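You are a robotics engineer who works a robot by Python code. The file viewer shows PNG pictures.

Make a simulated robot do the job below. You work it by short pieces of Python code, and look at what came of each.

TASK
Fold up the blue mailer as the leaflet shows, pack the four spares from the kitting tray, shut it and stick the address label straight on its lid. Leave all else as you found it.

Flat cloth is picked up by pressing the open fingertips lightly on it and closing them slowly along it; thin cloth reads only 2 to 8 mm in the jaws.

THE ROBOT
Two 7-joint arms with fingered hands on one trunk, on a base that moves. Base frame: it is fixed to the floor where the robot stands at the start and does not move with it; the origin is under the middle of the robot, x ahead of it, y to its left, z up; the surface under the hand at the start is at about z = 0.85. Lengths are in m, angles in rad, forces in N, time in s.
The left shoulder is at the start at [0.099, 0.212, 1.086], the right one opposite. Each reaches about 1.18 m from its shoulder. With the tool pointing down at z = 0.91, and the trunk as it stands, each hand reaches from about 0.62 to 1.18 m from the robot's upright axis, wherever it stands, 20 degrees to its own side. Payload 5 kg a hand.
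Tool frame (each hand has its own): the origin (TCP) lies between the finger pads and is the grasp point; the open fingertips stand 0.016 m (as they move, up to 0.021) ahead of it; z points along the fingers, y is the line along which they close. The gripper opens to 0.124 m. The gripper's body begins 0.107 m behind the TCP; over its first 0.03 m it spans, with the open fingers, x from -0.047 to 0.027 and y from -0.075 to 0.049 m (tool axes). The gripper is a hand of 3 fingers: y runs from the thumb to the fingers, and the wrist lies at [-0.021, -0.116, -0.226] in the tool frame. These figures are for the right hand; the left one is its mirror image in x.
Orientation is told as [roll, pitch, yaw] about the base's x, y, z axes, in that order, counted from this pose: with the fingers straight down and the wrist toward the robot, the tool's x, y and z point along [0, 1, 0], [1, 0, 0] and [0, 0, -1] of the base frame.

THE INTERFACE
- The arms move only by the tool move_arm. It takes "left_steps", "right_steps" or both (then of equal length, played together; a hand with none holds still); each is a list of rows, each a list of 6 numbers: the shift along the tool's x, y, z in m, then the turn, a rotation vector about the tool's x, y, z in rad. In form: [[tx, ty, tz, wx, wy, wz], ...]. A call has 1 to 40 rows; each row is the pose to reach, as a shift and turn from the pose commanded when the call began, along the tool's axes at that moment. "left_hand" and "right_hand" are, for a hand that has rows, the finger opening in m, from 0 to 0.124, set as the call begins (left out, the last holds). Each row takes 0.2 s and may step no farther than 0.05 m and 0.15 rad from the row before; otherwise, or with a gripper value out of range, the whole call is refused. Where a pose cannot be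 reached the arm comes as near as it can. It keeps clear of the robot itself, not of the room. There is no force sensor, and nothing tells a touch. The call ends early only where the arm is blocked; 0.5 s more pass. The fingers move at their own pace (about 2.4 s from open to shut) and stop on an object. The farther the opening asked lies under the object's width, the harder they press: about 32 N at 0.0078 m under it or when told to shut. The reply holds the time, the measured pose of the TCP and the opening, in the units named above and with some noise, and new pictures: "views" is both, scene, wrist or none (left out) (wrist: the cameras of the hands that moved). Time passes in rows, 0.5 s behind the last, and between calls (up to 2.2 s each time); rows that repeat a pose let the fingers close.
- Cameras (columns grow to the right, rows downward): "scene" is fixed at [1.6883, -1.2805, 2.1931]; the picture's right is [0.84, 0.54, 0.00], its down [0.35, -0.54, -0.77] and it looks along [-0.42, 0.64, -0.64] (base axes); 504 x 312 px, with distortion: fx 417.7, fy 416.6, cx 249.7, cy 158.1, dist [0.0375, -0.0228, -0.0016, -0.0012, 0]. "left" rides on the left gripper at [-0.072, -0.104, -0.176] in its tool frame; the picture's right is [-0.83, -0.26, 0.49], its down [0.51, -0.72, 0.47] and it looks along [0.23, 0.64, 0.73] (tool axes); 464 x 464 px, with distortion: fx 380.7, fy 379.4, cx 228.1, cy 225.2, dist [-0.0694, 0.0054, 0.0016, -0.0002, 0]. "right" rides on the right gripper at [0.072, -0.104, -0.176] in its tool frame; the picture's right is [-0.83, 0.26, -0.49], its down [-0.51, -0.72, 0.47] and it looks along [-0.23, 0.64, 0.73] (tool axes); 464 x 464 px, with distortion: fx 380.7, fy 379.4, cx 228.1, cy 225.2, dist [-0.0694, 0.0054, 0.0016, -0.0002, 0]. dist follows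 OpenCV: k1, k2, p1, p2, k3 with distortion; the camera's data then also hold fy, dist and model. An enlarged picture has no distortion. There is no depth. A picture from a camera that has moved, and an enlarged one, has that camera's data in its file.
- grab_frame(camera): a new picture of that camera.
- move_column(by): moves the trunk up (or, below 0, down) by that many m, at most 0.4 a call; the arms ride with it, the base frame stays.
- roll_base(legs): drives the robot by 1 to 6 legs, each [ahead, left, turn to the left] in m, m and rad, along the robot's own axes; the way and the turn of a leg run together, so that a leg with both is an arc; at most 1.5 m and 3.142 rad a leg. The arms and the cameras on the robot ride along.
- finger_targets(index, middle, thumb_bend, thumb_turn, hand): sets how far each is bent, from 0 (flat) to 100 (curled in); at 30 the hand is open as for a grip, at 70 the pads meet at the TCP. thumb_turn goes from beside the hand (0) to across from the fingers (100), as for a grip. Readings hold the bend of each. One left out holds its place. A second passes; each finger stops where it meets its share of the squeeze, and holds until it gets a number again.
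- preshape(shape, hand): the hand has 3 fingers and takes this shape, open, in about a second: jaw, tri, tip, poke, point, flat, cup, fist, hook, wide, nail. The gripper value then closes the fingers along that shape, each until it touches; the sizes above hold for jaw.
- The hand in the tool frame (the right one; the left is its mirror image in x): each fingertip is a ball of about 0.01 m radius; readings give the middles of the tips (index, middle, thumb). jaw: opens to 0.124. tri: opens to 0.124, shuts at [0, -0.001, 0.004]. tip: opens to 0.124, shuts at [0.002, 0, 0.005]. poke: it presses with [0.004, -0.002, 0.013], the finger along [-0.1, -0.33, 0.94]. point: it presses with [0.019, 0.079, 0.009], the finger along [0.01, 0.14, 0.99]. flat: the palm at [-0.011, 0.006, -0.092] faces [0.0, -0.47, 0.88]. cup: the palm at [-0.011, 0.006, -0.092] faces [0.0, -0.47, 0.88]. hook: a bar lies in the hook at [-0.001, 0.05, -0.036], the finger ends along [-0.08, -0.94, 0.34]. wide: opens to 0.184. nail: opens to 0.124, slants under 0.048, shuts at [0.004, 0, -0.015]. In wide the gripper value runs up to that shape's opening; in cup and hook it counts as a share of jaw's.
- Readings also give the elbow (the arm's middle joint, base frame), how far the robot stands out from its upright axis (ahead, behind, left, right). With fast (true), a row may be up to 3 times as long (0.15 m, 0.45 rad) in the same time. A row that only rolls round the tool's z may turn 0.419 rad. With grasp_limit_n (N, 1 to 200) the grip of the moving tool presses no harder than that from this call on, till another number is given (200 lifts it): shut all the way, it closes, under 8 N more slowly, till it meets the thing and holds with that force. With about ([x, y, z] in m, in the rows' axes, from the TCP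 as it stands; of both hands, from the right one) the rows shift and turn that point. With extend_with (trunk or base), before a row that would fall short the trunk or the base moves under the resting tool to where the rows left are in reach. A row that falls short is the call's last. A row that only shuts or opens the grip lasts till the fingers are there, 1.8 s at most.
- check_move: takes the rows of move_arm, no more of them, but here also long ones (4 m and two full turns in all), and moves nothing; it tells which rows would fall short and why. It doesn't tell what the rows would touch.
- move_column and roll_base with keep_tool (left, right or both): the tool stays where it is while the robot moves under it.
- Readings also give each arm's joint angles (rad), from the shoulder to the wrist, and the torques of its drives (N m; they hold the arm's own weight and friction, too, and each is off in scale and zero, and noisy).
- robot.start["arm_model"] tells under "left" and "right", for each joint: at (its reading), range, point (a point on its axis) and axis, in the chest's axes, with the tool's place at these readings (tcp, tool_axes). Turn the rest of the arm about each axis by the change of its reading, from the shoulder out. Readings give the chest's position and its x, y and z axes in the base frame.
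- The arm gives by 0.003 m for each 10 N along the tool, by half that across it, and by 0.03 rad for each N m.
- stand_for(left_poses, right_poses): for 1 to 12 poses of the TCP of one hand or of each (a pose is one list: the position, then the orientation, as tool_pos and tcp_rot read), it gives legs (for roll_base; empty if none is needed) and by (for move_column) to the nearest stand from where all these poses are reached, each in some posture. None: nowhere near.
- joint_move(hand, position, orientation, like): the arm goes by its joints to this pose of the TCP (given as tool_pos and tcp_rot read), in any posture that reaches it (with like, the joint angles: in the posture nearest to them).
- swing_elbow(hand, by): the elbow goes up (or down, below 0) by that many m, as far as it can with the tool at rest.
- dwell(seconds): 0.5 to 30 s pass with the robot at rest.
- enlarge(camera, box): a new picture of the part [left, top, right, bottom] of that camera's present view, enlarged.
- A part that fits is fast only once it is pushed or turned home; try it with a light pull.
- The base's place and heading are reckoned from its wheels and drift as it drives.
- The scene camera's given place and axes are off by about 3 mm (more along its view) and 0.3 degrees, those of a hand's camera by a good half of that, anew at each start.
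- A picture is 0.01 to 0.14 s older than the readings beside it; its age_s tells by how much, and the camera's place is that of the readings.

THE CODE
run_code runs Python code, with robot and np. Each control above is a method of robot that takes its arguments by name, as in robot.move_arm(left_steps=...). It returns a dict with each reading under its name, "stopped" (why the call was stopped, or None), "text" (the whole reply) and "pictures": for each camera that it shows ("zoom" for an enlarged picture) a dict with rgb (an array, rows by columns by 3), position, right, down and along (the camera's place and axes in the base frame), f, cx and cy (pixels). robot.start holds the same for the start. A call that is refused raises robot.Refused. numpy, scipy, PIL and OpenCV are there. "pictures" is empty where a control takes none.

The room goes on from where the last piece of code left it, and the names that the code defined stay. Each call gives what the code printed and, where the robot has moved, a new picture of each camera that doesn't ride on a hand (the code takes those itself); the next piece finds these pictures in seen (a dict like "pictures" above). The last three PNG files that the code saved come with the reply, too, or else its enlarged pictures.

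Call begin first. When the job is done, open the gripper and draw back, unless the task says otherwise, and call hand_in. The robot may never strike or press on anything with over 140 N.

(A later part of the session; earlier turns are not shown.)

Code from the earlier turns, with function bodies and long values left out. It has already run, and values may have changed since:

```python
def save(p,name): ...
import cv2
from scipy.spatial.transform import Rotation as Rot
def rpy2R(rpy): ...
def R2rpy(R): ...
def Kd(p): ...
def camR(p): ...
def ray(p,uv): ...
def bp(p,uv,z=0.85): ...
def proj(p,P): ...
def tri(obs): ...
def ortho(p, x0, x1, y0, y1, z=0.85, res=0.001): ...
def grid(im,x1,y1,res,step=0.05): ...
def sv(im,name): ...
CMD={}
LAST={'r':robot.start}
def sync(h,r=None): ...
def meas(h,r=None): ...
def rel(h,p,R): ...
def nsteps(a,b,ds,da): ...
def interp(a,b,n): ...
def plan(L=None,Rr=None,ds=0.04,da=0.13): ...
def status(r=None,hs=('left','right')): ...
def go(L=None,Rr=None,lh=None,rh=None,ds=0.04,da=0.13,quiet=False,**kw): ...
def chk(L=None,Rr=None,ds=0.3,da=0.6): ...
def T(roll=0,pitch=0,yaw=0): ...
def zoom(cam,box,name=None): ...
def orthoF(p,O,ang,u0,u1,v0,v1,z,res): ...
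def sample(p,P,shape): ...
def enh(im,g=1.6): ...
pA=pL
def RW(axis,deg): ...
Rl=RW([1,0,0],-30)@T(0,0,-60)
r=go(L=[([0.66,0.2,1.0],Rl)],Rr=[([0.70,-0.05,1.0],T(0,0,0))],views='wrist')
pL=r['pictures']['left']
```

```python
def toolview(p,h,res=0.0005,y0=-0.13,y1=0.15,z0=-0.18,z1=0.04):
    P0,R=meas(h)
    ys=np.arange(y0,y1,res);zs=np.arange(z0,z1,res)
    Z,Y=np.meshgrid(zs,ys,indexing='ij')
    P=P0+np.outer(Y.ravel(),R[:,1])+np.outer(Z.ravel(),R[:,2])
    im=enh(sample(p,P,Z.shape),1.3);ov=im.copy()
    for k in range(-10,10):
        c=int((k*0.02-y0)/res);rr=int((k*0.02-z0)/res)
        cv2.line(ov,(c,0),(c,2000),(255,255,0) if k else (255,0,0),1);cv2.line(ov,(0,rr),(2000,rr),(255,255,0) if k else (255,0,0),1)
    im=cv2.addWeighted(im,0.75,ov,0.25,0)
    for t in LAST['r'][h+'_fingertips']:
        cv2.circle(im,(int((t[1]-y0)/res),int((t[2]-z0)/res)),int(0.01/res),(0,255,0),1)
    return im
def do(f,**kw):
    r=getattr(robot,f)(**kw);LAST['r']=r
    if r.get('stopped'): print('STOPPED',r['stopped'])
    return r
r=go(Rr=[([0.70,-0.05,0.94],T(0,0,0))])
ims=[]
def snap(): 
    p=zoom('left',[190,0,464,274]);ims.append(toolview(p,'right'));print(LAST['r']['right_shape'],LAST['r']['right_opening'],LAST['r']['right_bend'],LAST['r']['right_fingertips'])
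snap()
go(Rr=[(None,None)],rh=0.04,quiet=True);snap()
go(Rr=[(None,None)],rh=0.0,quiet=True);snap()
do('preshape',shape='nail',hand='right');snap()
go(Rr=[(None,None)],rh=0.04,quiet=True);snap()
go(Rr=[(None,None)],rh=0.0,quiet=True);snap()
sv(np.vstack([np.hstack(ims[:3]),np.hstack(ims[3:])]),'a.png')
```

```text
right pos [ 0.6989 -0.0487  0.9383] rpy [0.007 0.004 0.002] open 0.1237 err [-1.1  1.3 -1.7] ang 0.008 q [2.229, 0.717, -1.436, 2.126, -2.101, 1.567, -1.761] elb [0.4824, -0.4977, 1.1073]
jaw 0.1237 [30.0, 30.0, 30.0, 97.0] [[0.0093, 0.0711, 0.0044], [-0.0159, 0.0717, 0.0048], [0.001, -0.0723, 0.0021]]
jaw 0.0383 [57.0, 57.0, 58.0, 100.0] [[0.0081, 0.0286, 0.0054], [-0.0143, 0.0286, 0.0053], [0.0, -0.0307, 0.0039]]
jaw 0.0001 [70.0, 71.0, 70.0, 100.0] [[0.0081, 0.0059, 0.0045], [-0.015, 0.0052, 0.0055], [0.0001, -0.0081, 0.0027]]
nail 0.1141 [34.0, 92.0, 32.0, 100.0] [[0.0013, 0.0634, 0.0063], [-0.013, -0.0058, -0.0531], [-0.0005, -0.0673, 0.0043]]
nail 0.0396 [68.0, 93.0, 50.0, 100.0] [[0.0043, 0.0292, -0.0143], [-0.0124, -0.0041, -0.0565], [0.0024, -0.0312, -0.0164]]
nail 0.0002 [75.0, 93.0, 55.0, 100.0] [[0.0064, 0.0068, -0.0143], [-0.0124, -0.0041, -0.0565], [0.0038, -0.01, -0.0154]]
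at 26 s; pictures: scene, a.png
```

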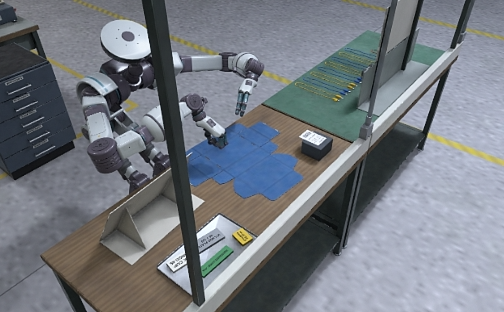

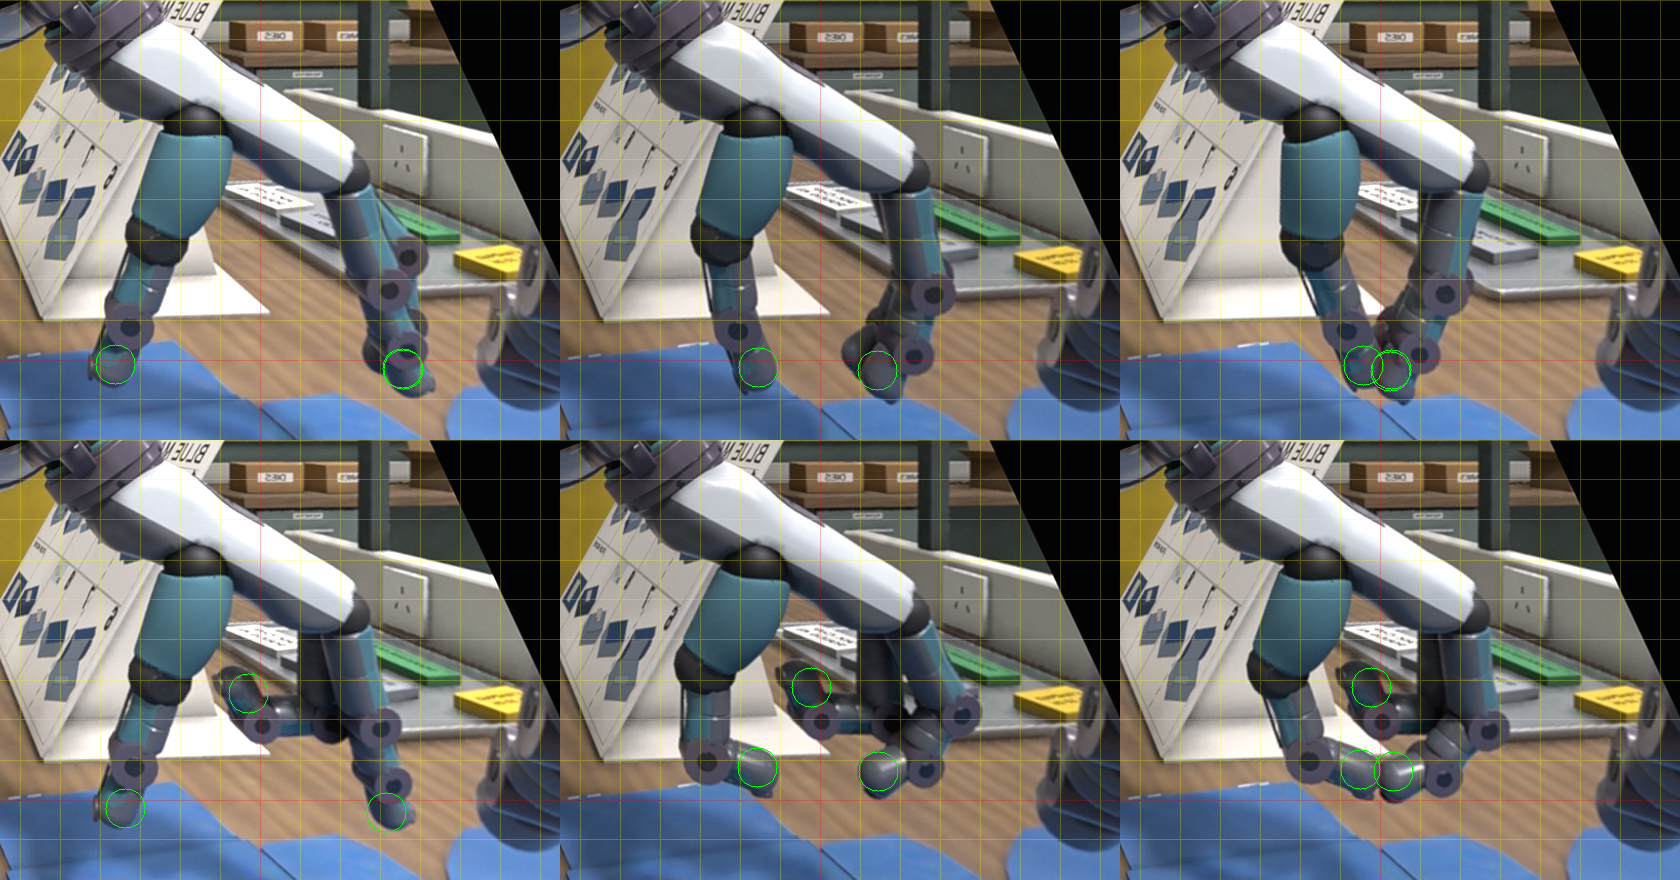

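```python
go(Rr=[(None,None)],rh=0.044,quiet=True)
c=proj(pL,meas('right')[0]+[0,0,0.02])[0]
p=zoom('left',[c[0]-45,c[1]-45,c[0]+45,c[1]+45]);sv(toolview(p,'right',0.00015,-0.06,0.06,-0.06,0.015),'b.png')
print(LAST['r']['right_fingertips'])
ims=[]
for s in ['poke','point','flat','hook','tip','wide']:
    do('preshape',shape=s,hand='right');snap()
sv(np.vstack([np.hstack(ims[:3]),np.hstack(ims[3:])]),'a.png')
do('preshape',shape='jaw',hand='right')
```

```text
[[0.0034, 0.0316, -0.0158], [-0.0124, -0.0041, -0.0565], [0.0029, -0.0335, -0.0175]]
poke 0.0001 [67.0, 92.0, 100.0, 93.0] [[0.0032, 0.008, 0.0059], [-0.0125, -0.0041, -0.0552], [0.014, -0.0002, -0.0445]]
point 0.0001 [27.0, 97.0, 100.0, 62.0] [[0.0185, 0.0796, -0.0005], [-0.0141, -0.0097, -0.0628], [0.0235, 0.0411, -0.0329]]
flat 0.1189 [1.0, 6.0, 33.0, 10.0] [[0.0166, 0.1165, -0.0291], [-0.0145, 0.1211, -0.0137], [0.0539, 0.0681, -0.0577]]
hook 0.0401 [56.0, 48.0, 76.0, 13.0] [[0.0115, 0.045, -0.0182], [-0.0153, 0.0517, -0.009], [0.0593, 0.061, -0.0515]]
tip 0.1146 [32.0, 90.0, 33.0, 93.0] [[0.0013, 0.0668, 0.0035], [-0.0125, -0.0016, -0.0524], [0.0078, -0.067, 0.0036]]
wide 0.1832 [15.0, 18.0, 0.0, 100.0] [[0.0079, 0.0993, -0.0187], [-0.0164, 0.0967, -0.016], [-0.0016, -0.1021, -0.0181]]
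at 35 s; pictures: scene, b.png, a.png
```

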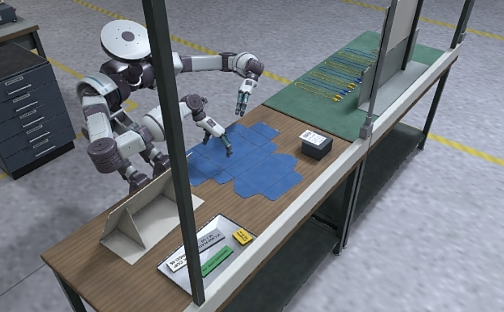

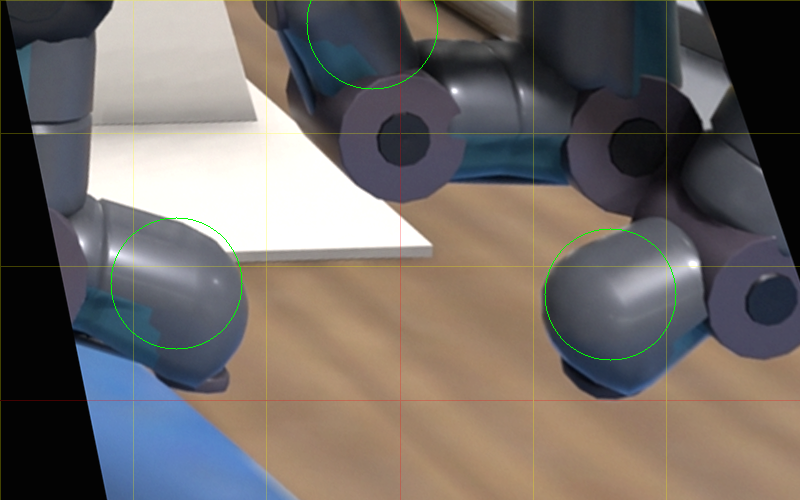

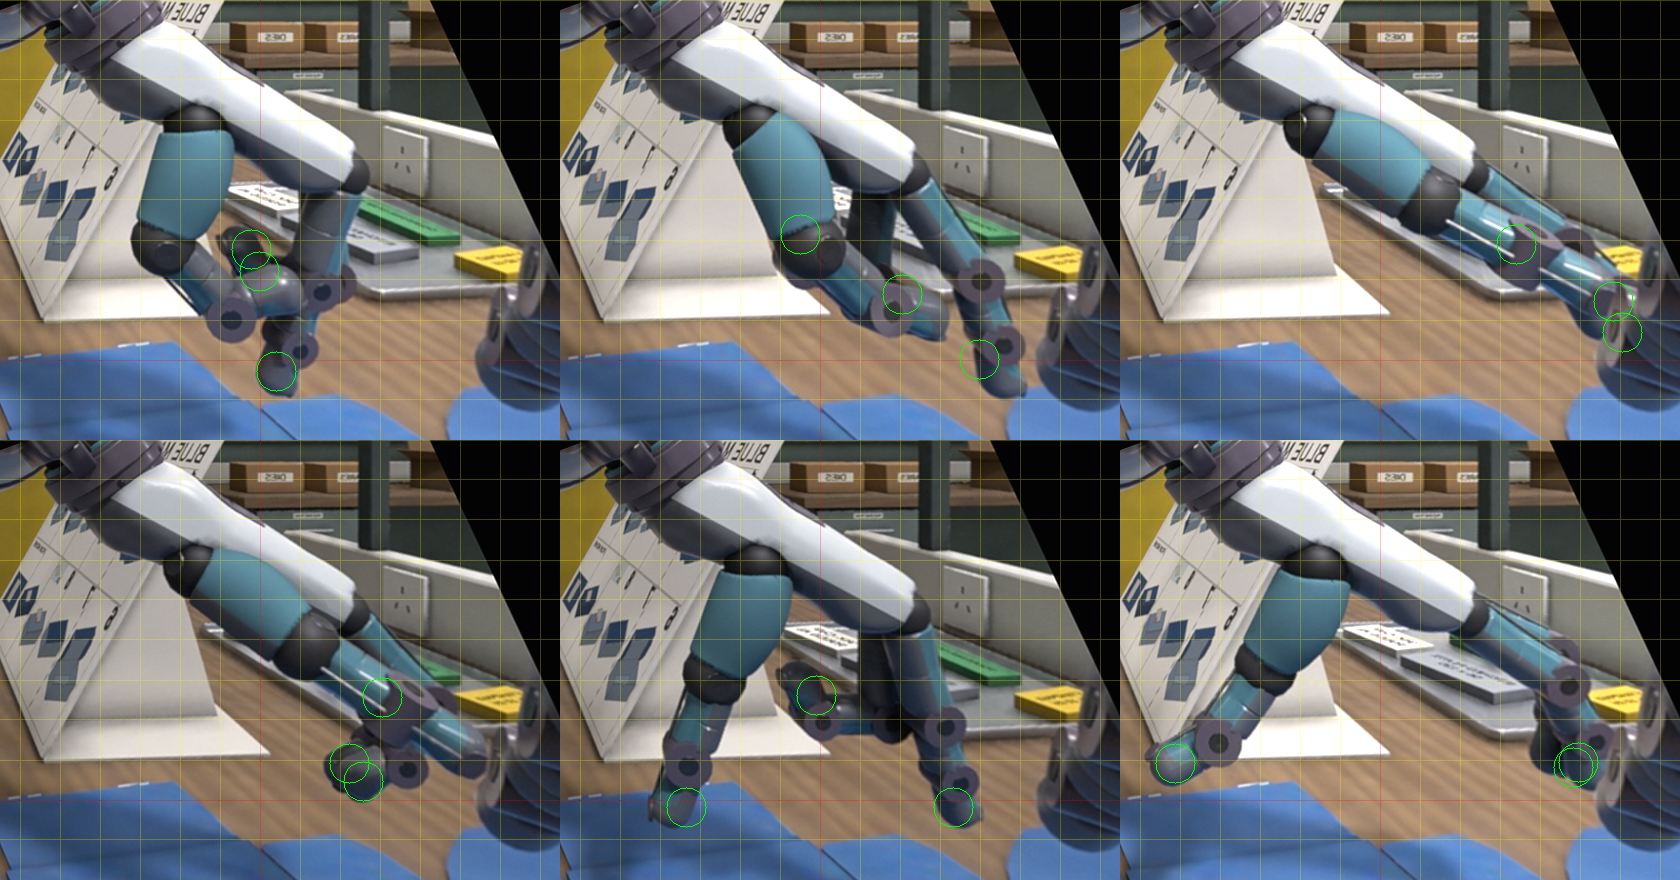

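```python
AM=robot.start['arm_model']
def fk(h,q,r=None):
    r=r or LAST['r'];m=AM[h]
    C=np.array(r['chest axes']).T;c=np.array(r['chest position'])
    R=np.eye(3);t=np.zeros(3);pts=[];axs=[]
    for i in range(7):
        p=R@np.array(m['point'][i])+t;a=R@np.array(m['axis'][i]);a/=np.linalg.norm(a)
        pts.append(C@p+c);axs.append(C@a)
        Ri=Rot.from_rotvec(a*(q[i]-m['at'][i])).as_matrix()
        R=Ri@R;t=Ri@(t-p)+p
    tcp=C@(R@np.array(m['tcp'])+t)+c;Rt=C@R@np.array(m['tool_axes']).T
    return tcp,Rt,np.array(pts),np.array(axs)
for h in('left','right'):
    tcp,Rt,pts,axs=fk(h,LAST['r'][h+'_joint angles']);print(h,tcp-meas(h)[0],pts,LAST['r'][h+'_elbow'])
print(LAST['r']['chest position'],LAST['r']['chest axes'],LAST['r']['trunk travel left (down, up)'])
r=go(Rr=[([0.70,-0.05,1.12],T(0,0,0))],L=[([0.66,0.2,1.1],Rl)])
pB=robot.grab_frame(camera='left')['pictures']['left'];save(pB,'a.png')
zs=zoom('scene',[90,150,270,312],'b.png')
```

```text
left [0.0009 0.0005 0.0002] [[0.0982 0.1278 1.0925]
 [0.0982 0.2116 1.0925]
 [0.1432 0.3429 1.0557]
 [0.2813 0.6406 0.9803]
 [0.4067 0.5842 1.0287]
 [0.6226 0.408  1.1405]
 [0.6393 0.3613 1.1166]] [0.2818, 0.6397, 0.9802]
right [0.0005 0.0002 0.0015] [[ 0.0982 -0.1281  1.0925]
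 [ 0.0982 -0.2118  1.0925]
 [ 0.2064 -0.3061  1.0959]
 [ 0.4821 -0.499   1.1095]
 [ 0.5388 -0.3662  1.13  ]
 [ 0.5842 -0.0716  1.1657]
 [ 0.6171 -0.0712  1.1217]] [0.4824, -0.4977, 1.1073]
[0.082, -0.0001, 1.1042] [[0.8101, 0.0, -0.5863], [0.0, 1.0, 0.0], [0.5863, 0.0, 0.8101]] [-0.283, 0.281]
left pos [0.6613 0.1995 1.0998] rpy [-0.28  -0.444 -0.982] open 0.1238 err [ 1.3 -0.5 -0.2] ang 0.004 q [1.689, 1.1, -0.593, 1.944, 2.044, -1.119, -0.192] elb [0.3141, 0.6285, 1.0077]
right pos [ 0.6983 -0.0478  1.1195] rpy [0.007 0.004 0.002] open 0.1183 err [-1.7  2.2 -0.5] ang 0.008 q [2.429, 0.658, -1.283, 1.981, -1.85, 1.717, -1.881] elb [0.482, -0.4784, 1.1982]
at 37 s; pictures: scene, a.png, b.png
```

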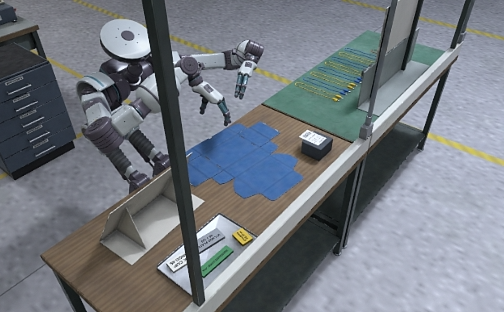

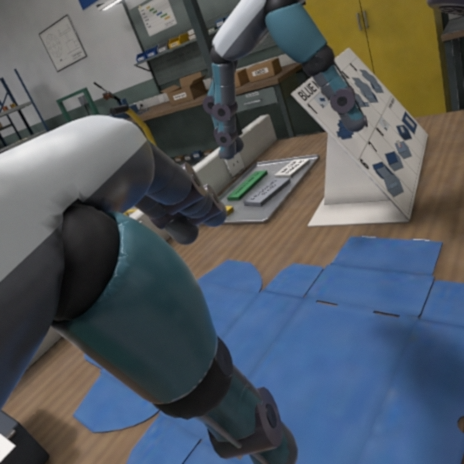

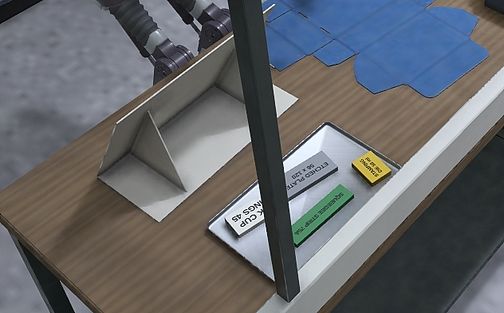

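```python
print('top left',tri([(pB,(291,94)),(zs,(274,5))]))
print('top right',tri([(pB,(349,48)),(zs,(115,123))]))
print('base back left',bp(pB,(308,225)),bp(zs,(298,98)))
print('base front left',bp(pB,(410,221)))
print('base back right',bp(zs,(160,221)),'front right',bp(zs,(98,179)))
zs0=zs
BX={'O':np.array([0.704,0.050]),'a':np.radians(-12),'z':0.85}
def B(u,v,w=0):
    c,s=np.cos(BX['a']),np.sin(BX['a']);return np.array([BX['O'][0]+c*u-s*v,BX['O'][1]+s*u+c*v,BX['z']+w])
def toB(P):
    c,s=np.cos(BX['a']),np.sin(BX['a']);d=np.array(P)[...,:2]-BX['O'];return np.stack([c*d[...,0]+s*d[...,1],-s*d[...,0]+c*d[...,1],np.array(P)[...,2]-BX['z']],-1)
def TB(roll=0,pitch=0,yaw=0): return RW([0,0,1],np.degrees(BX['a']))@T(roll,pitch,yaw)
def tips(h,r=None):
    r=r or LAST['r'];p,R=meas(h,r);return p+np.array(r[h+'_fingertips'])@R.T
chk(L=[(B(0.0,0.04,0.1),TB(0,0,-60)),(B(0.0,0.04,0.016),TB(0,0,-60))])
```

```text
top left (array([ 0.7662, -0.293 ,  1.115 ]), [np.float64(3.9894041862294834e-05), np.float64(3.989404186249506e-05)])
top right (array([ 0.7377, -0.7122,  1.1143]), [np.float64(0.0009479280911449453), np.float64(0.0009479280911451418)])
base back left [ 0.8095 -0.309   0.85  ] [ 0.8032 -0.2876  0.85  ]
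base front left [ 0.6162 -0.2945  0.85  ]
base back right [ 0.7818 -0.7083  0.85  ] front right [ 0.5966 -0.7029  0.85  ]
every row is in reach
left fingertips at the last pose, as now bent (base frame): [[0.726, 0.019, 0.862], [0.75, 0.026, 0.861], [0.691, 0.158, 0.864]]
at 37 s; pictures: scene
```

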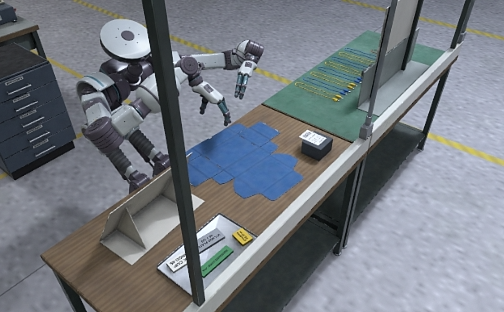

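```python
go(L=[(B(0.01,0.04,0.12),TB(0,0,-70))],Rr=[([0.66,-0.14,1.1],T(0,0,10))],lh=0.09)
go(L=[(B(0.01,0.04,0.035),None)])
def jac(h,r=None):
    r=r or LAST['r'];tcp,Rt,pts,axs=fk(h,r[h+'_joint angles'],r)
    return np.vstack([np.cross(axs,tcp-pts).T,axs.T])
def tq(h,r=None): return np.array((r or LAST['r'])[h+'_joint torques'])
t0=None
for w in np.arange(0.03,0.011,-0.002):
    r=go(L=[(B(0.01,0.04,w),None)],quiet=True)
    if t0 is None:t0=tq('left')
    F=np.linalg.lstsq(jac('left')[:3].T,tq('left')-t0,rcond=None)[0]
    e=(meas('left')[0]-CMD['left'][0])*1000
    print('%.3f'%w,e,'tipz',tips('left')[:,2],tq('left'),F,r['left_bend'],r['left_opening'])
    if e[2]>2.5: break
```

```text
left pos [0.7242 0.0855 0.9717] rpy [ 0.     0.004 -1.433] open 0.0881 err [ 2.1021 -1.5468  1.7   ] ang 0.004 q [1.902, 0.716, -0.941, 1.765, 1.709, -1.454, -0.438] elb [0.4627, 0.5046, 1.0064]
right pos [ 0.6587 -0.1405  1.0996] rpy [ 0.004 -0.001  0.175] open 0.1183 err [-1.3 -0.5 -0.4] ang 0.004 q [2.372, 0.916, -1.218, 2.136, -1.772, 1.599, -2.121] elb [0.4075, -0.5732, 1.1643]
left pos [0.7248 0.0884 0.8844] rpy [ 0.     0.002 -1.433] open 0.0881 err [ 2.7021  1.3532 -0.6   ] ang 0.003 q [1.789, 0.744, -0.977, 1.789, 1.642, -1.358, -0.497] elb [0.4466, 0.5127, 0.962]
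0.030 [ 2.2021  0.1532 -0.8   ] tipz [0.8739 0.874  0.8763] [40.59  2.99 17.84  3.74  0.66  0.97  0.15] [0. 0. 0.] [41.0, 41.0, 42.0, 99.0] 0.0881
0.028 [ 1.7021 -0.0468 -0.4   ] tipz [0.8723 0.8724 0.8747] [40.12  2.16 18.35  3.04  0.72  0.95  0.21] [ 1.6008 -1.2202 -0.6521] [41.0, 41.0, 42.0, 99.0] 0.0881
0.026 [2.2021 0.9532 0.    ] tipz [0.8708 0.8709 0.873 ] [40.05  2.37 18.26  2.58  0.76  0.99  0.2 ] [ 2.2699 -1.0425 -1.0292] [41.0, 41.0, 42.0, 99.0] 0.0881
0.024 [2.4021 0.8532 0.5   ] tipz [0.8693 0.8694 0.8715] [39.91  3.22 18.52  2.48  0.64  1.08  0.09] [ 2.1881  0.0763 -0.9217] [41.0, 41.0, 42.0, 99.0] 0.0881
0.022 [1.4021 0.6532 1.    ] tipz [0.8678 0.8679 0.87  ] [40.71  3.2  18.93  3.51  0.87  1.09  0.2 ] [0.295  0.3594 0.8654] [41.0, 41.0, 42.0, 99.0] 0.0881
0.020 [ 1.1021  0.7532 -0.5   ] tipz [0.8643 0.8644 0.8665] [40.72  3.32 19.69  2.71  0.87  1.06  0.18] [1.6778 0.5125 0.9235] [41.0, 41.0, 42.0, 99.0] 0.0881
0.018 [0.0021 1.0532 0.5   ] tipz [0.8634 0.8639 0.8654] [38.69  1.8  18.18  2.26  0.58  0.71  0.09] [ 2.8643 -1.8223 -2.6834] [41.0, 41.0, 42.0, 99.0] 0.0879
0.016 [0.1021 1.1532 1.8   ] tipz [0.863  0.8643 0.8643] [35.38  4.42 15.23  2.9   0.36  0.11  0.08] [-1.0938  1.747  -6.6534] [41.0, 41.0, 42.0, 99.0] 0.0879
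0.014 [0.1021 1.1532 3.9   ] tipz [0.8633 0.8633 0.8645] [34.98  3.85 14.26  2.52  0.23 -0.22  0.03] [-0.4327  0.9209 -8.0982] [41.0, 41.0, 42.0, 99.0] 0.0879
at 45 s; pictures: scene
```

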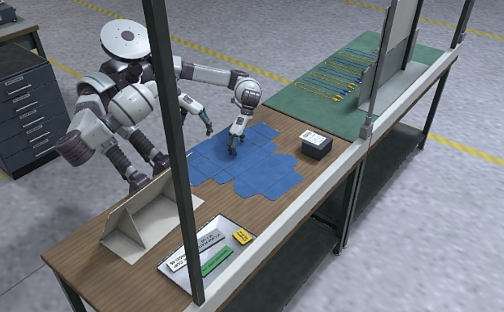

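```python
for Rr_ in [TB(0,0,0),TB(0,-15,0),TB(0,0,20),TB(0,-15,20)]:
    chk(Rr=[(B(-0.14,-0.07,0.15),Rr_),(B(-0.14,-0.07,0.0),Rr_)])
do('preshape',shape='nail',hand='right');go(Rr=[(None,None)],rh=0.044,quiet=True)
print(LAST['r']['right_bend'],LAST['r']['right_fingertips'])
r=do('finger_targets',index=5,hand='right');print(r['right_bend'],r['right_fingertips'],r['right_shape'])
r=do('dwell',seconds=1);print(r['right_bend'],r['right_fingertips'],r['right_shape'])
```

```text
every row is in reach
right fingertips at the last pose, as now bent (base frame): [[0.623, 0.004, 0.847], [0.619, -0.018, 0.846], [0.481, 0.026, 0.849]]
every row is in reach
right fingertips at the last pose, as now bent (base frame): [[0.622, 0.005, 0.865], [0.617, -0.018, 0.864], [0.484, 0.026, 0.83]]
every row is in reach
right fingertips at the last pose, as now bent (base frame): [[0.621, 0.029, 0.847], [0.625, 0.007, 0.846], [0.48, 0.001, 0.849]]
right hand would fall short: row 2 (row 2: joint 4 at its end (1 is at the shoulder); short by 0.151 m and 0.0 rad; the last pose is in reach with the trunk moved by 0.05 m; with extend_with the robot looks for a place from which the rows are in reach)
right fingertips at the last pose, as now bent (base frame): [[0.62, 0.029, 0.866], [0.624, 0.006, 0.864], [0.483, 0.002, 0.83]]
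[66.0, 93.0, 47.0, 100.0] [[0.0042, 0.0317, -0.0147], [-0.0129, -0.0041, -0.0569], [0.0028, -0.0336, -0.0169]]
[35.0, 93.0, 47.0, 100.0] [[0.0117, 0.0688, -0.0077], [-0.0129, -0.0041, -0.0569], [0.0028, -0.0336, -0.0169]] fingers
[19.0, 93.0, 43.0, 100.0] [[0.0131, 0.095, -0.013], [-0.0129, -0.0041, -0.0569], [0.0028, -0.0336, -0.0169]] fingers
at 52 s; pictures: scene
```

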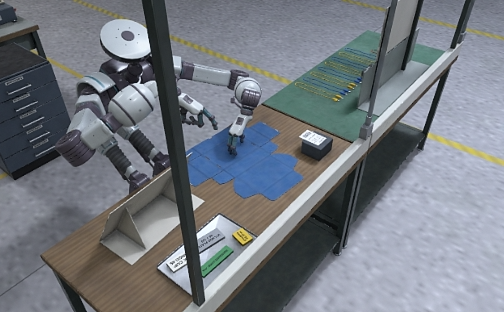

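```python
r=do('finger_targets',index=5,middle=5,hand='right');r=do('dwell',seconds=3);print(r['right_bend'],r['right_fingertips'])
def at(P,R,off): return (np.array(P)-R@np.array(off),R)
TH=np.array(r['right_fingertips'][2])
r=go(Rr=[at(B(-0.19,-0.085,0.14),TB(0,0,0),TH),at(B(-0.19,-0.085,0.06),TB(0,0,0),TH)],views='wrist')
save(r['pictures']['right'],'a.png')
def ob(p,u0=-0.25,u1=0.15,v0=-0.33,v1=0.33,w=0.002,res=0.0006): return grid(enh(orthoF(p,BX['O'],BX['a'],u0,u1,v0,v1,BX['z']+w,res),1.3),u1,v1,res)
sv(np.vstack([ob(pA,-0.22,0.1),ob(r['pictures']['right'],-0.22,0.1)]),'b.png')
print(toB(tips('right')))
```

```text
[5.0, 10.0, 37.0, 100.0] [[0.015, 0.1119, -0.0227], [-0.0151, 0.115, -0.0108], [0.0028, -0.0336, -0.0169]]
right pos [ 0.5299 -0.0017  0.8926] rpy [ 0.002 -0.001 -0.209] open 0.1313 err [-2.8631  1.664  -0.5   ] ang 0.002 q [2.423, 0.536, -1.71, 2.449, -2.018, 1.742, -1.044] elb [0.5154, -0.4259, 1.1862]
[[-0.0477 -0.0717  0.0656]
 [-0.0372 -0.1016  0.0579]
 [-0.1932 -0.084   0.0595]]
at 58 s; pictures: scene, a.png, b.png
```

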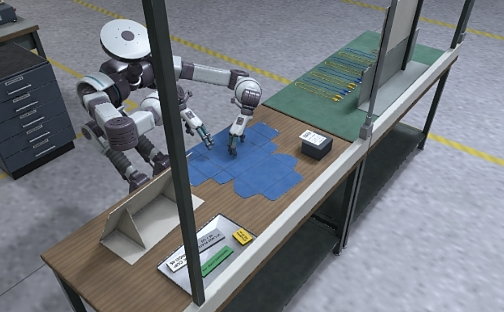

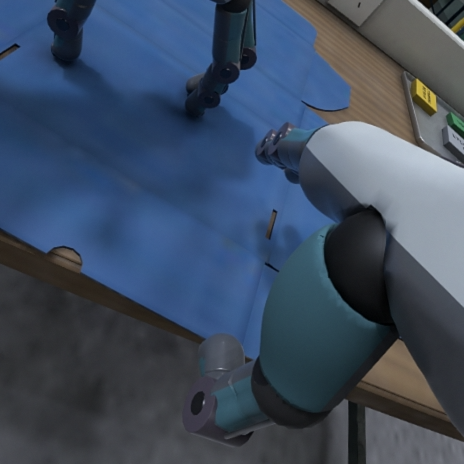

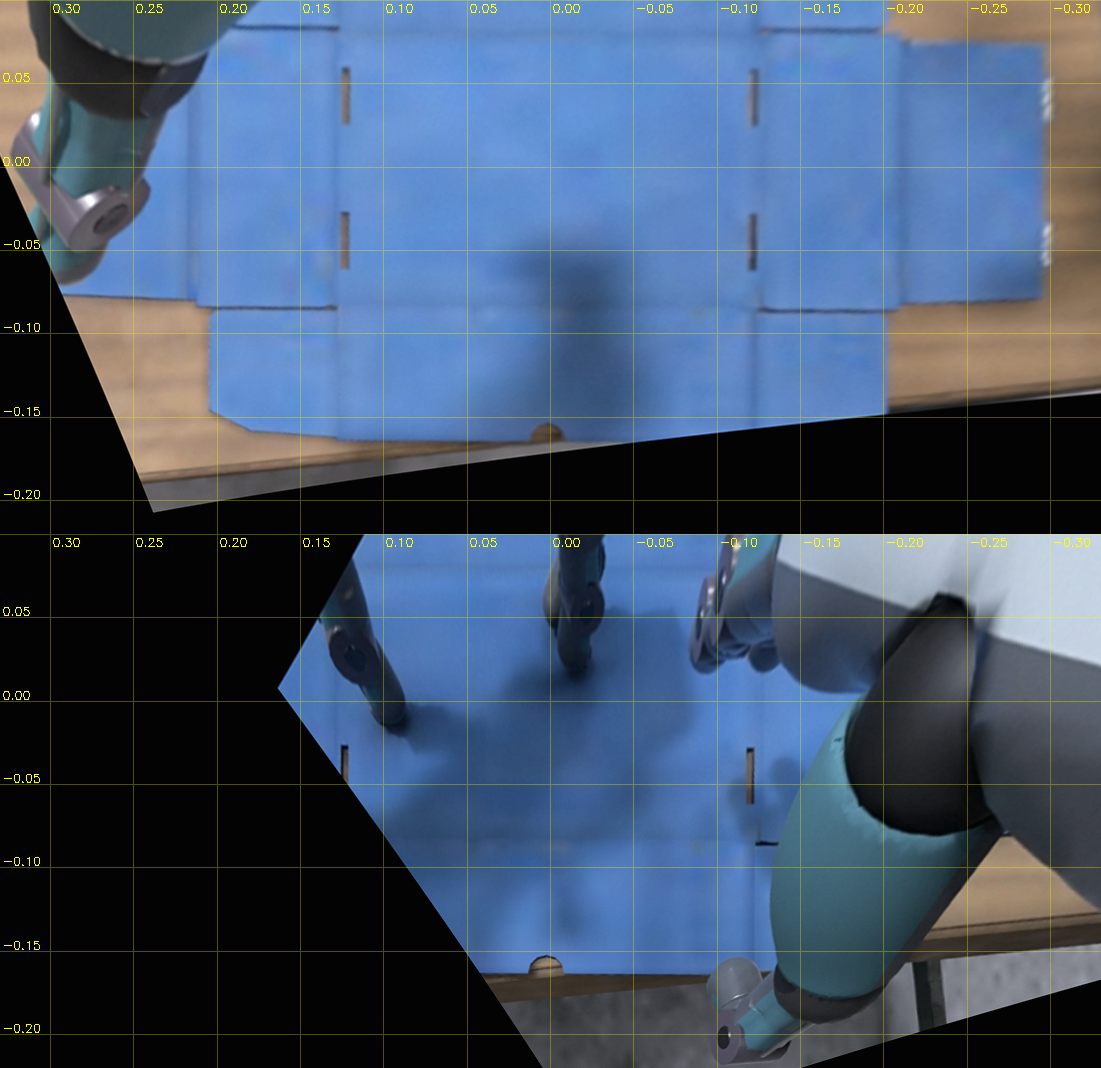

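```python
go(L=[(B(0.01,0.04,0.05),None),(B(0.04,0.14,0.2),TB(0,0,-60))],Rr=[(CMD['right'][0]+[0,0,0.03],None),(B(-0.05,-0.1,0.2),TB(0,0,10))])
zs1=zoom('scene',[170,100,340,220])
r=do('roll_base',legs=[[-0.13,0.07,0]]);print(r['text'])
sync('left');sync('right')
pL=robot.grab_frame(camera='left')['pictures']['left'];pR=robot.grab_frame(camera='right')['pictures']['right']
sv(np.vstack([ob(pL,-0.2,0.2),ob(pR,-0.2,0.2)]),'b.png')
```

```text
left pos [0.7725 0.1811 1.05  ] rpy [-0.005 -0.006 -1.262] open 0.0916 err [0.2665 2.4758 0.    ] ang 0.009 q [2.005, 0.78, -0.885, 1.607, 1.745, -1.541, -0.435] elb [0.4574, 0.5294, 1.0459]
right pos [ 0.6334 -0.0368  1.0483] rpy [-0.002  0.003 -0.037] open 0.1313 err [-0.9015  0.6192 -1.7   ] ang 0.004 q [2.557, 0.696, -1.518, 2.194, -1.822, 1.614, -1.623] elb [0.4627, -0.4911, 1.2339]
t: 61.9
left_tool_pos: [0.6427, 0.2506, 1.0485]
left_tcp_rot: [0.001, 0.002, -1.255]
left_opening: 0.0916
left_shape: jaw
left_bend: [41.0, 41.0, 40.0, 99.0]
left_fingertips: [[-0.0081, 0.0553, 0.0046], [0.0153, 0.0545, 0.0058], [0.0001, -0.0561, 0.004]]
left_joint angles: [2.009, 0.782, -0.888, 1.613, 1.735, -1.541, -0.428]
left_joint torques: [42.81, -0.11, 16.69, -0.5, 0.77, 0.85, 0.1]
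left_elbow: [0.3229, 0.6011, 1.0489]
right_tool_pos: [0.5041, 0.0333, 1.0479]
right_tcp_rot: [0.002, -0.002, -0.037]
right_opening: 0.1313
right_shape: fingers
right_bend: [5.0, 5.0, 37.0, 100.0]
right_fingertips: [[0.0151, 0.1119, -0.0229], [-0.0149, 0.1224, -0.0152], [0.0028, -0.0336, -0.0169]]
right_joint angles: [2.555, 0.698, -1.518, 2.199, -1.827, 1.613, -1.618]
right_joint torques: [37.17, -1.81, 14.68, -11.24, -0.96, -0.12, -0.32]
right_elbow: [0.3289, -0.4228, 1.2327]
trunk travel left (down, up): [-0.282, 0.282]
robot x, y, heading: [-0.1305, 0.0667, 0.001]
stands out: [0.828, 0.296, 0.625, 0.569]
chest position: [-0.0483, 0.07, 1.1047]
chest axes: [[0.8104, -0.0006, -0.5858], [0.0008, 1.0, 0.0001], [0.5858, -0.0006, 0.8104]]
at 62 s; pictures: scene, b.png
```

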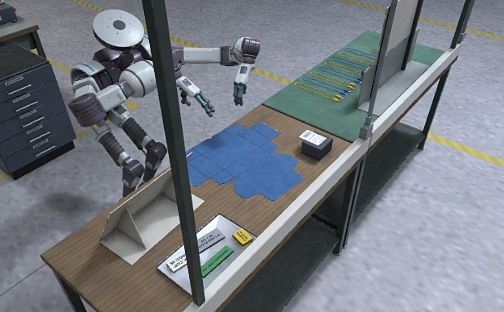

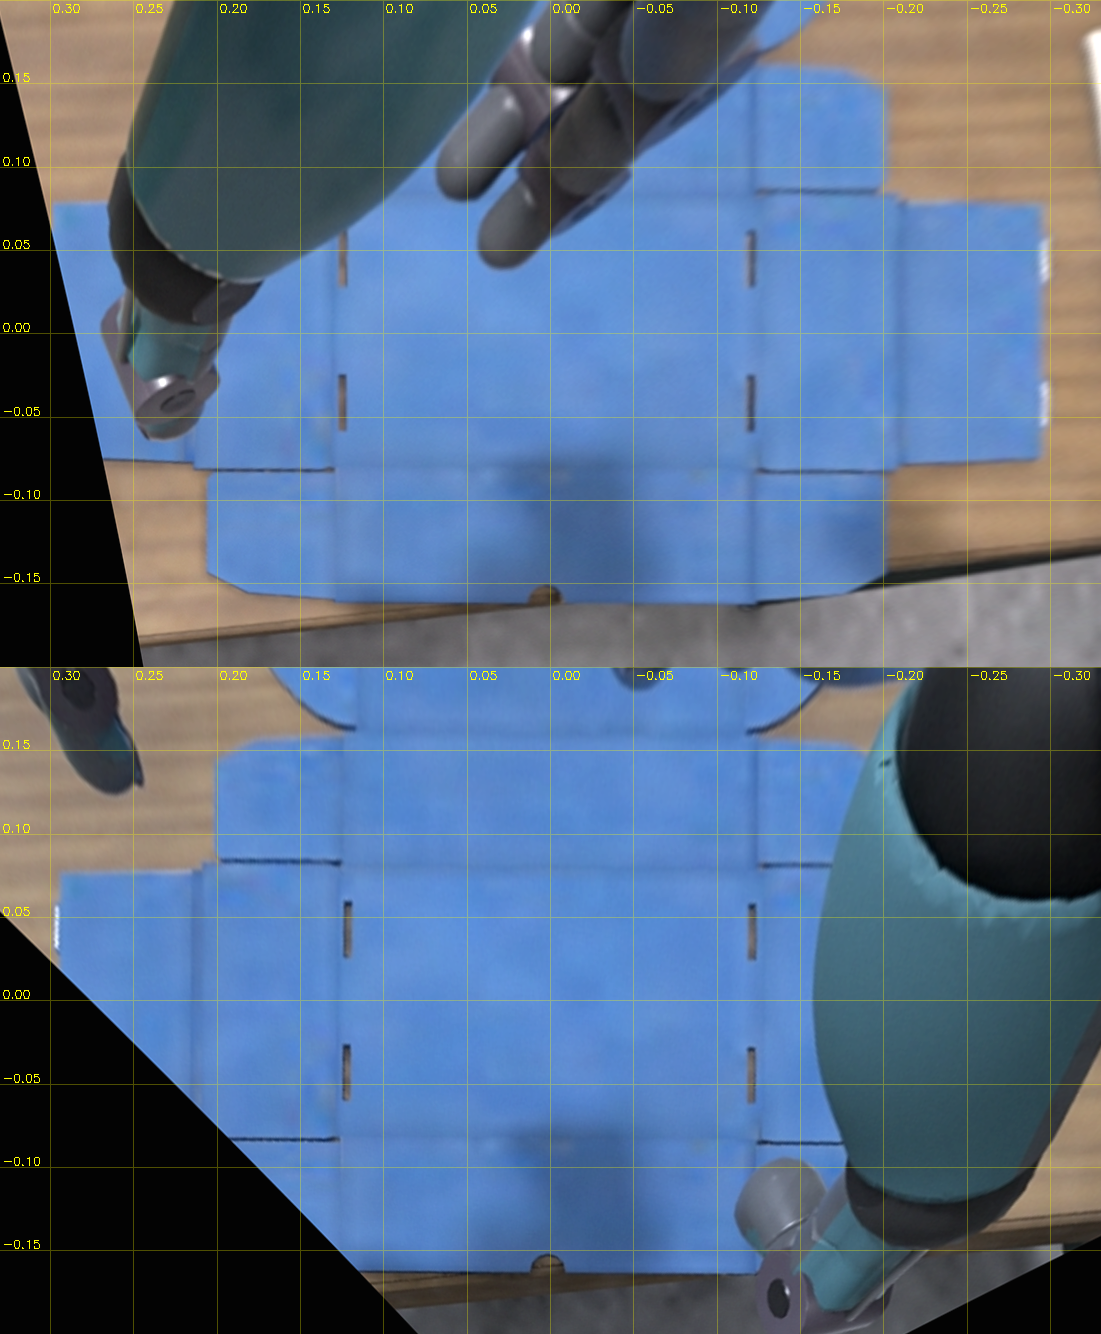

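```python
BX['O']=B(0,0.002)[:2]
go(L=[(B(0.02,0.05,0.08),TB(0,0,-70)),(B(0.02,0.05,0.03),None)],Rr=[at(B(-0.195,-0.09,0.10),TB(0,-15,0),TH)],lh=0.08)
go(L=[(B(0.02,0.05,0.0145),None)],ds=0.005)
Rf=TB(0,-15,0)
go(Rr=[at(B(-0.195,-0.09,-0.013),Rf,TH)],ds=0.02)
print(toB(tips('right')))
go(Rr=[at(B(-0.167,-0.09,-0.013),Rf,TH)],ds=0.007)
print(toB(tips('right')))
def arcF(th,r,d=0.012,v=-0.09):
    t=np.radians(th);return B(-0.082-r*np.cos(t)-d*np.sin(t),v,0.001+r*np.sin(t)-d*np.cos(t))
r=go(Rr=[at(arcF(5,0.083),Rf,TH),at(arcF(12,0.078),Rf,TH),at(arcF(20,0.074),Rf,TH),at(arcF(35,0.073),Rf,TH)],ds=0.007,views='wrist')
save(r['pictures']['right'],'a.png');zoom('scene',[170,100,300,200],'b.png')
```

```text
left pos [0.7344 0.0956 0.8804] rpy [-0.004  0.003 -1.434] open 0.0808 err [ 0.0256 -1.1054  0.4   ] ang 0.006 q [1.902, 0.454, -1.019, 1.297, 1.606, -1.391, -0.696] elb [0.3987, 0.4632, 0.9818]
right pos [ 0.5284 -0.005   0.9449] rpy [ 0.002 -0.258 -0.209] open 0.1313 err [-2.0072  0.9302  2.5278] ang 0.004 q [2.436, 0.723, -1.717, 2.353, -2.309, 1.689, -1.323] elb [0.3396, -0.4343, 1.1814]
left pos [0.7342 0.0952 0.8687] rpy [ 0.    -0.001 -1.432] open 0.0808 err [-0.1744 -1.5054  4.2   ] ang 0.001 q [1.885, 0.459, -1.019, 1.304, 1.597, -1.375, -0.702] elb [0.3922, 0.4646, 0.9735]
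right pos [ 0.5276 -0.0068  0.8322] rpy [ 0.002 -0.26  -0.209] open 0.1311 err [-2.8072 -0.8698  2.8278] ang 0.003 q [2.3, 0.702, -1.859, 2.349, -2.534, 1.655, -1.227] elb [0.3552, -0.422, 1.1162]
[[-0.0585 -0.0791  0.0331]
 [-0.0463 -0.1091  0.0283]
 [-0.1976 -0.0915 -0.0101]]
right pos [ 0.5542 -0.012   0.8313] rpy [ 0.002 -0.258 -0.209] open 0.131 err [-3.5953 -0.2482  1.9278] ang 0.004 q [2.302, 0.716, -1.855, 2.29, -2.534, 1.599, -1.272] elb [0.3502, -0.4284, 1.1169]
[[-0.0313 -0.0787  0.032 ]
 [-0.0192 -0.1087  0.0272]
 [-0.1704 -0.091  -0.0109]]
right pos [ 0.5724 -0.0178  0.8769] rpy [ 0.002 -0.263 -0.207] open 0.1341 err [-3.314  -2.2395  1.4866] ang 0.004 q [2.356, 0.731, -1.801, 2.264, -2.456, 1.585, -1.34] elb [0.3433, -0.4349, 1.1399]
at 70 s; pictures: scene, a.png, b.png
```

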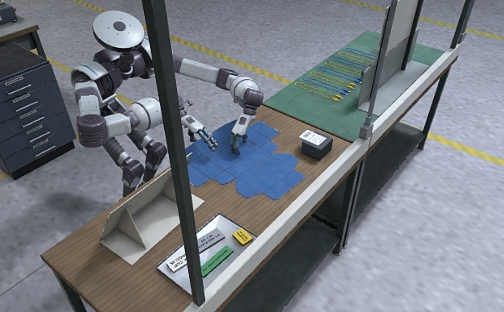

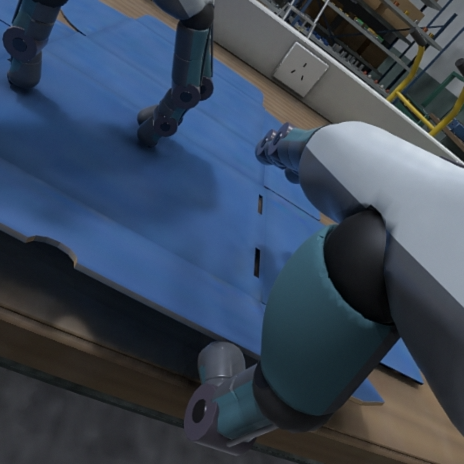

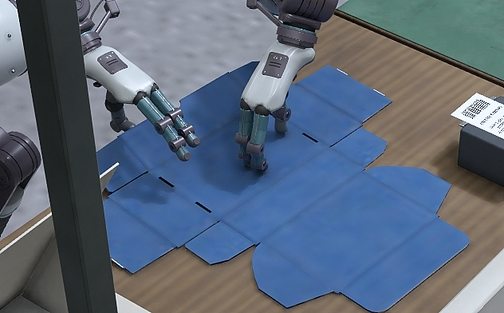

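```python
status();print(toB(tips('left')),toB(tips('right')),LAST['r']['left_bend'])
pL=robot.grab_frame(camera='left')['pictures']['left'];save(pL,'a.png')
zoom('scene',[180,140,250,195],'b.png')
```

```text
left pos [0.7343 0.0952 0.87  ] rpy [ 0.002  0.    -1.433] open 0.0798 err [-0.0744 -1.5054  5.5   ] ang 0.003 q [1.902, 0.459, -1.025, 1.304, 1.606, -1.381, -0.698] elb [0.3943, 0.4676, 0.9755]
right pos [ 0.5724 -0.0178  0.8769] rpy [ 0.002 -0.263 -0.207] open 0.1341 err [-3.314  -2.2395  1.4866] ang 0.004 q [2.356, 0.731, -1.801, 2.264, -2.456, 1.585, -1.34] elb [0.3433, -0.4349, 1.1399]
[[0.0296 0.0002 0.0149]
 [0.0519 0.0078 0.0151]
 [0.0036 0.0958 0.0158]] [[-0.0126 -0.0804  0.0781]
 [-0.0003 -0.1103  0.0734]
 [-0.1539 -0.0948  0.0329]] [44.0, 45.0, 44.0, 100.0]
at 70 s; pictures: a.png, b.png
```

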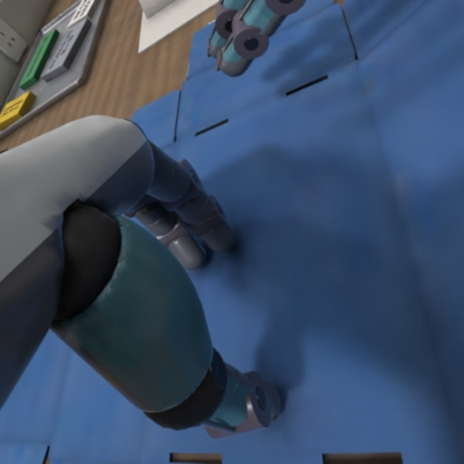

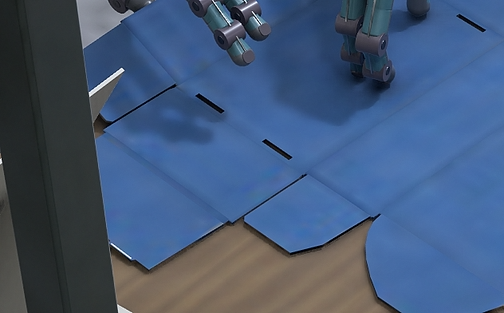

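```python
pR=r['pictures']['right']
for a,b in [((327,77),(257,277)),((286,94),(257,248)),((228,120),(260,213)),((196,134),(260,195))]:
    X,e=tri([(pL,a),(pR,b)]);print(toB(X),np.array(e))
def force(h,t0,r=None): return np.linalg.lstsq(jac(h,r)[:3].T,tq(h,r)-t0,rcond=None)[0]
print(tq('left'),tq('right'))
zoom('right',[0,180,240,420],'a.png')
```

```text
[-0.0525 -0.1254  0.0048] [0.0007 0.0007]
[-0.0197 -0.1231  0.0052] [0.0013 0.0013]
[ 0.034  -0.123   0.0033] [0.0008 0.0008]
[ 0.0661 -0.1214  0.003 ] [0.0013 0.0013]
[42.42 -1.05 12.15  2.33  0.5  -0.59  0.14] [42.35 -0.08 16.54 -7.69 -2.59  0.36  0.17]
at 70 s; pictures: a.png
```

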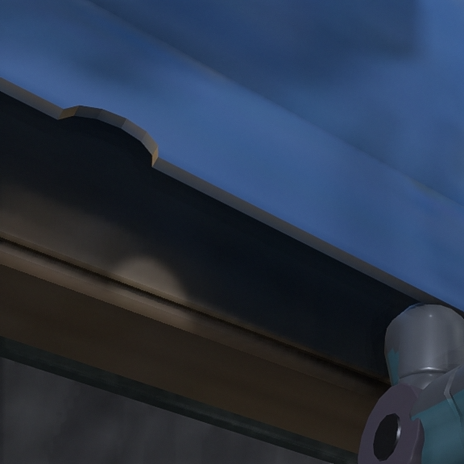

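```python
go(L=[(B(0.02,0.05,0.011),None)],ds=0.002)
print(toB(tips('left')),LAST['r']['left_bend'],tq('left'))
r=go(Rr=[at(arcF(t,0.073)+B(0.005,0)-B(0,0),Rf,TH) for t in (45,55,65,75,85)],ds=0.007,views='both')
save(r['pictures']['right'],'a.png');zoom('scene',[170,100,300,200],'b.png')
pL=robot.grab_frame(camera='left')['pictures']['left'];save(pL,'c.png')
print(toB(tips('left')),toB(tips('right')),tq('left'),tq('right'))
```

```text
left pos [0.7338 0.0955 0.8694] rpy [ 0.002 -0.004 -1.434] open 0.0781 err [-0.5744 -1.2054  8.4   ] ang 0.005 q [1.899, 0.461, -1.023, 1.307, 1.604, -1.375, -0.698] elb [0.3965, 0.467, 0.9752]
[[0.029  0.0004 0.0145]
 [0.0504 0.0073 0.0152]
 [0.0015 0.0974 0.0164]] [44.0, 44.0, 45.0, 99.0] [39.35 -1.77 11.11  3.88  0.33 -0.81  0.19]
right pos [ 0.626  -0.0271  0.9165] rpy [ 0.002 -0.263 -0.207] open 0.1339 err [-1.9122 -0.4444  1.4515] ang 0.004 q [2.393, 0.735, -1.766, 2.142, -2.393, 1.506, -1.452] elb [0.3402, -0.4358, 1.1587]
[[0.0277 0.0022 0.014 ]
 [0.0513 0.0088 0.0137]
 [0.0035 0.0912 0.0143]] [[ 0.0418 -0.0783  0.1177]
 [ 0.054  -0.1083  0.113 ]
 [-0.0993 -0.0916  0.0725]] [39.45 -0.08 11.91  2.22  0.01 -0.41 -0.08] [42.36 -0.68 18.14 -9.03 -2.22 -0.15 -0.06]
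at 74 s; pictures: scene, a.png, b.png, c.png
```

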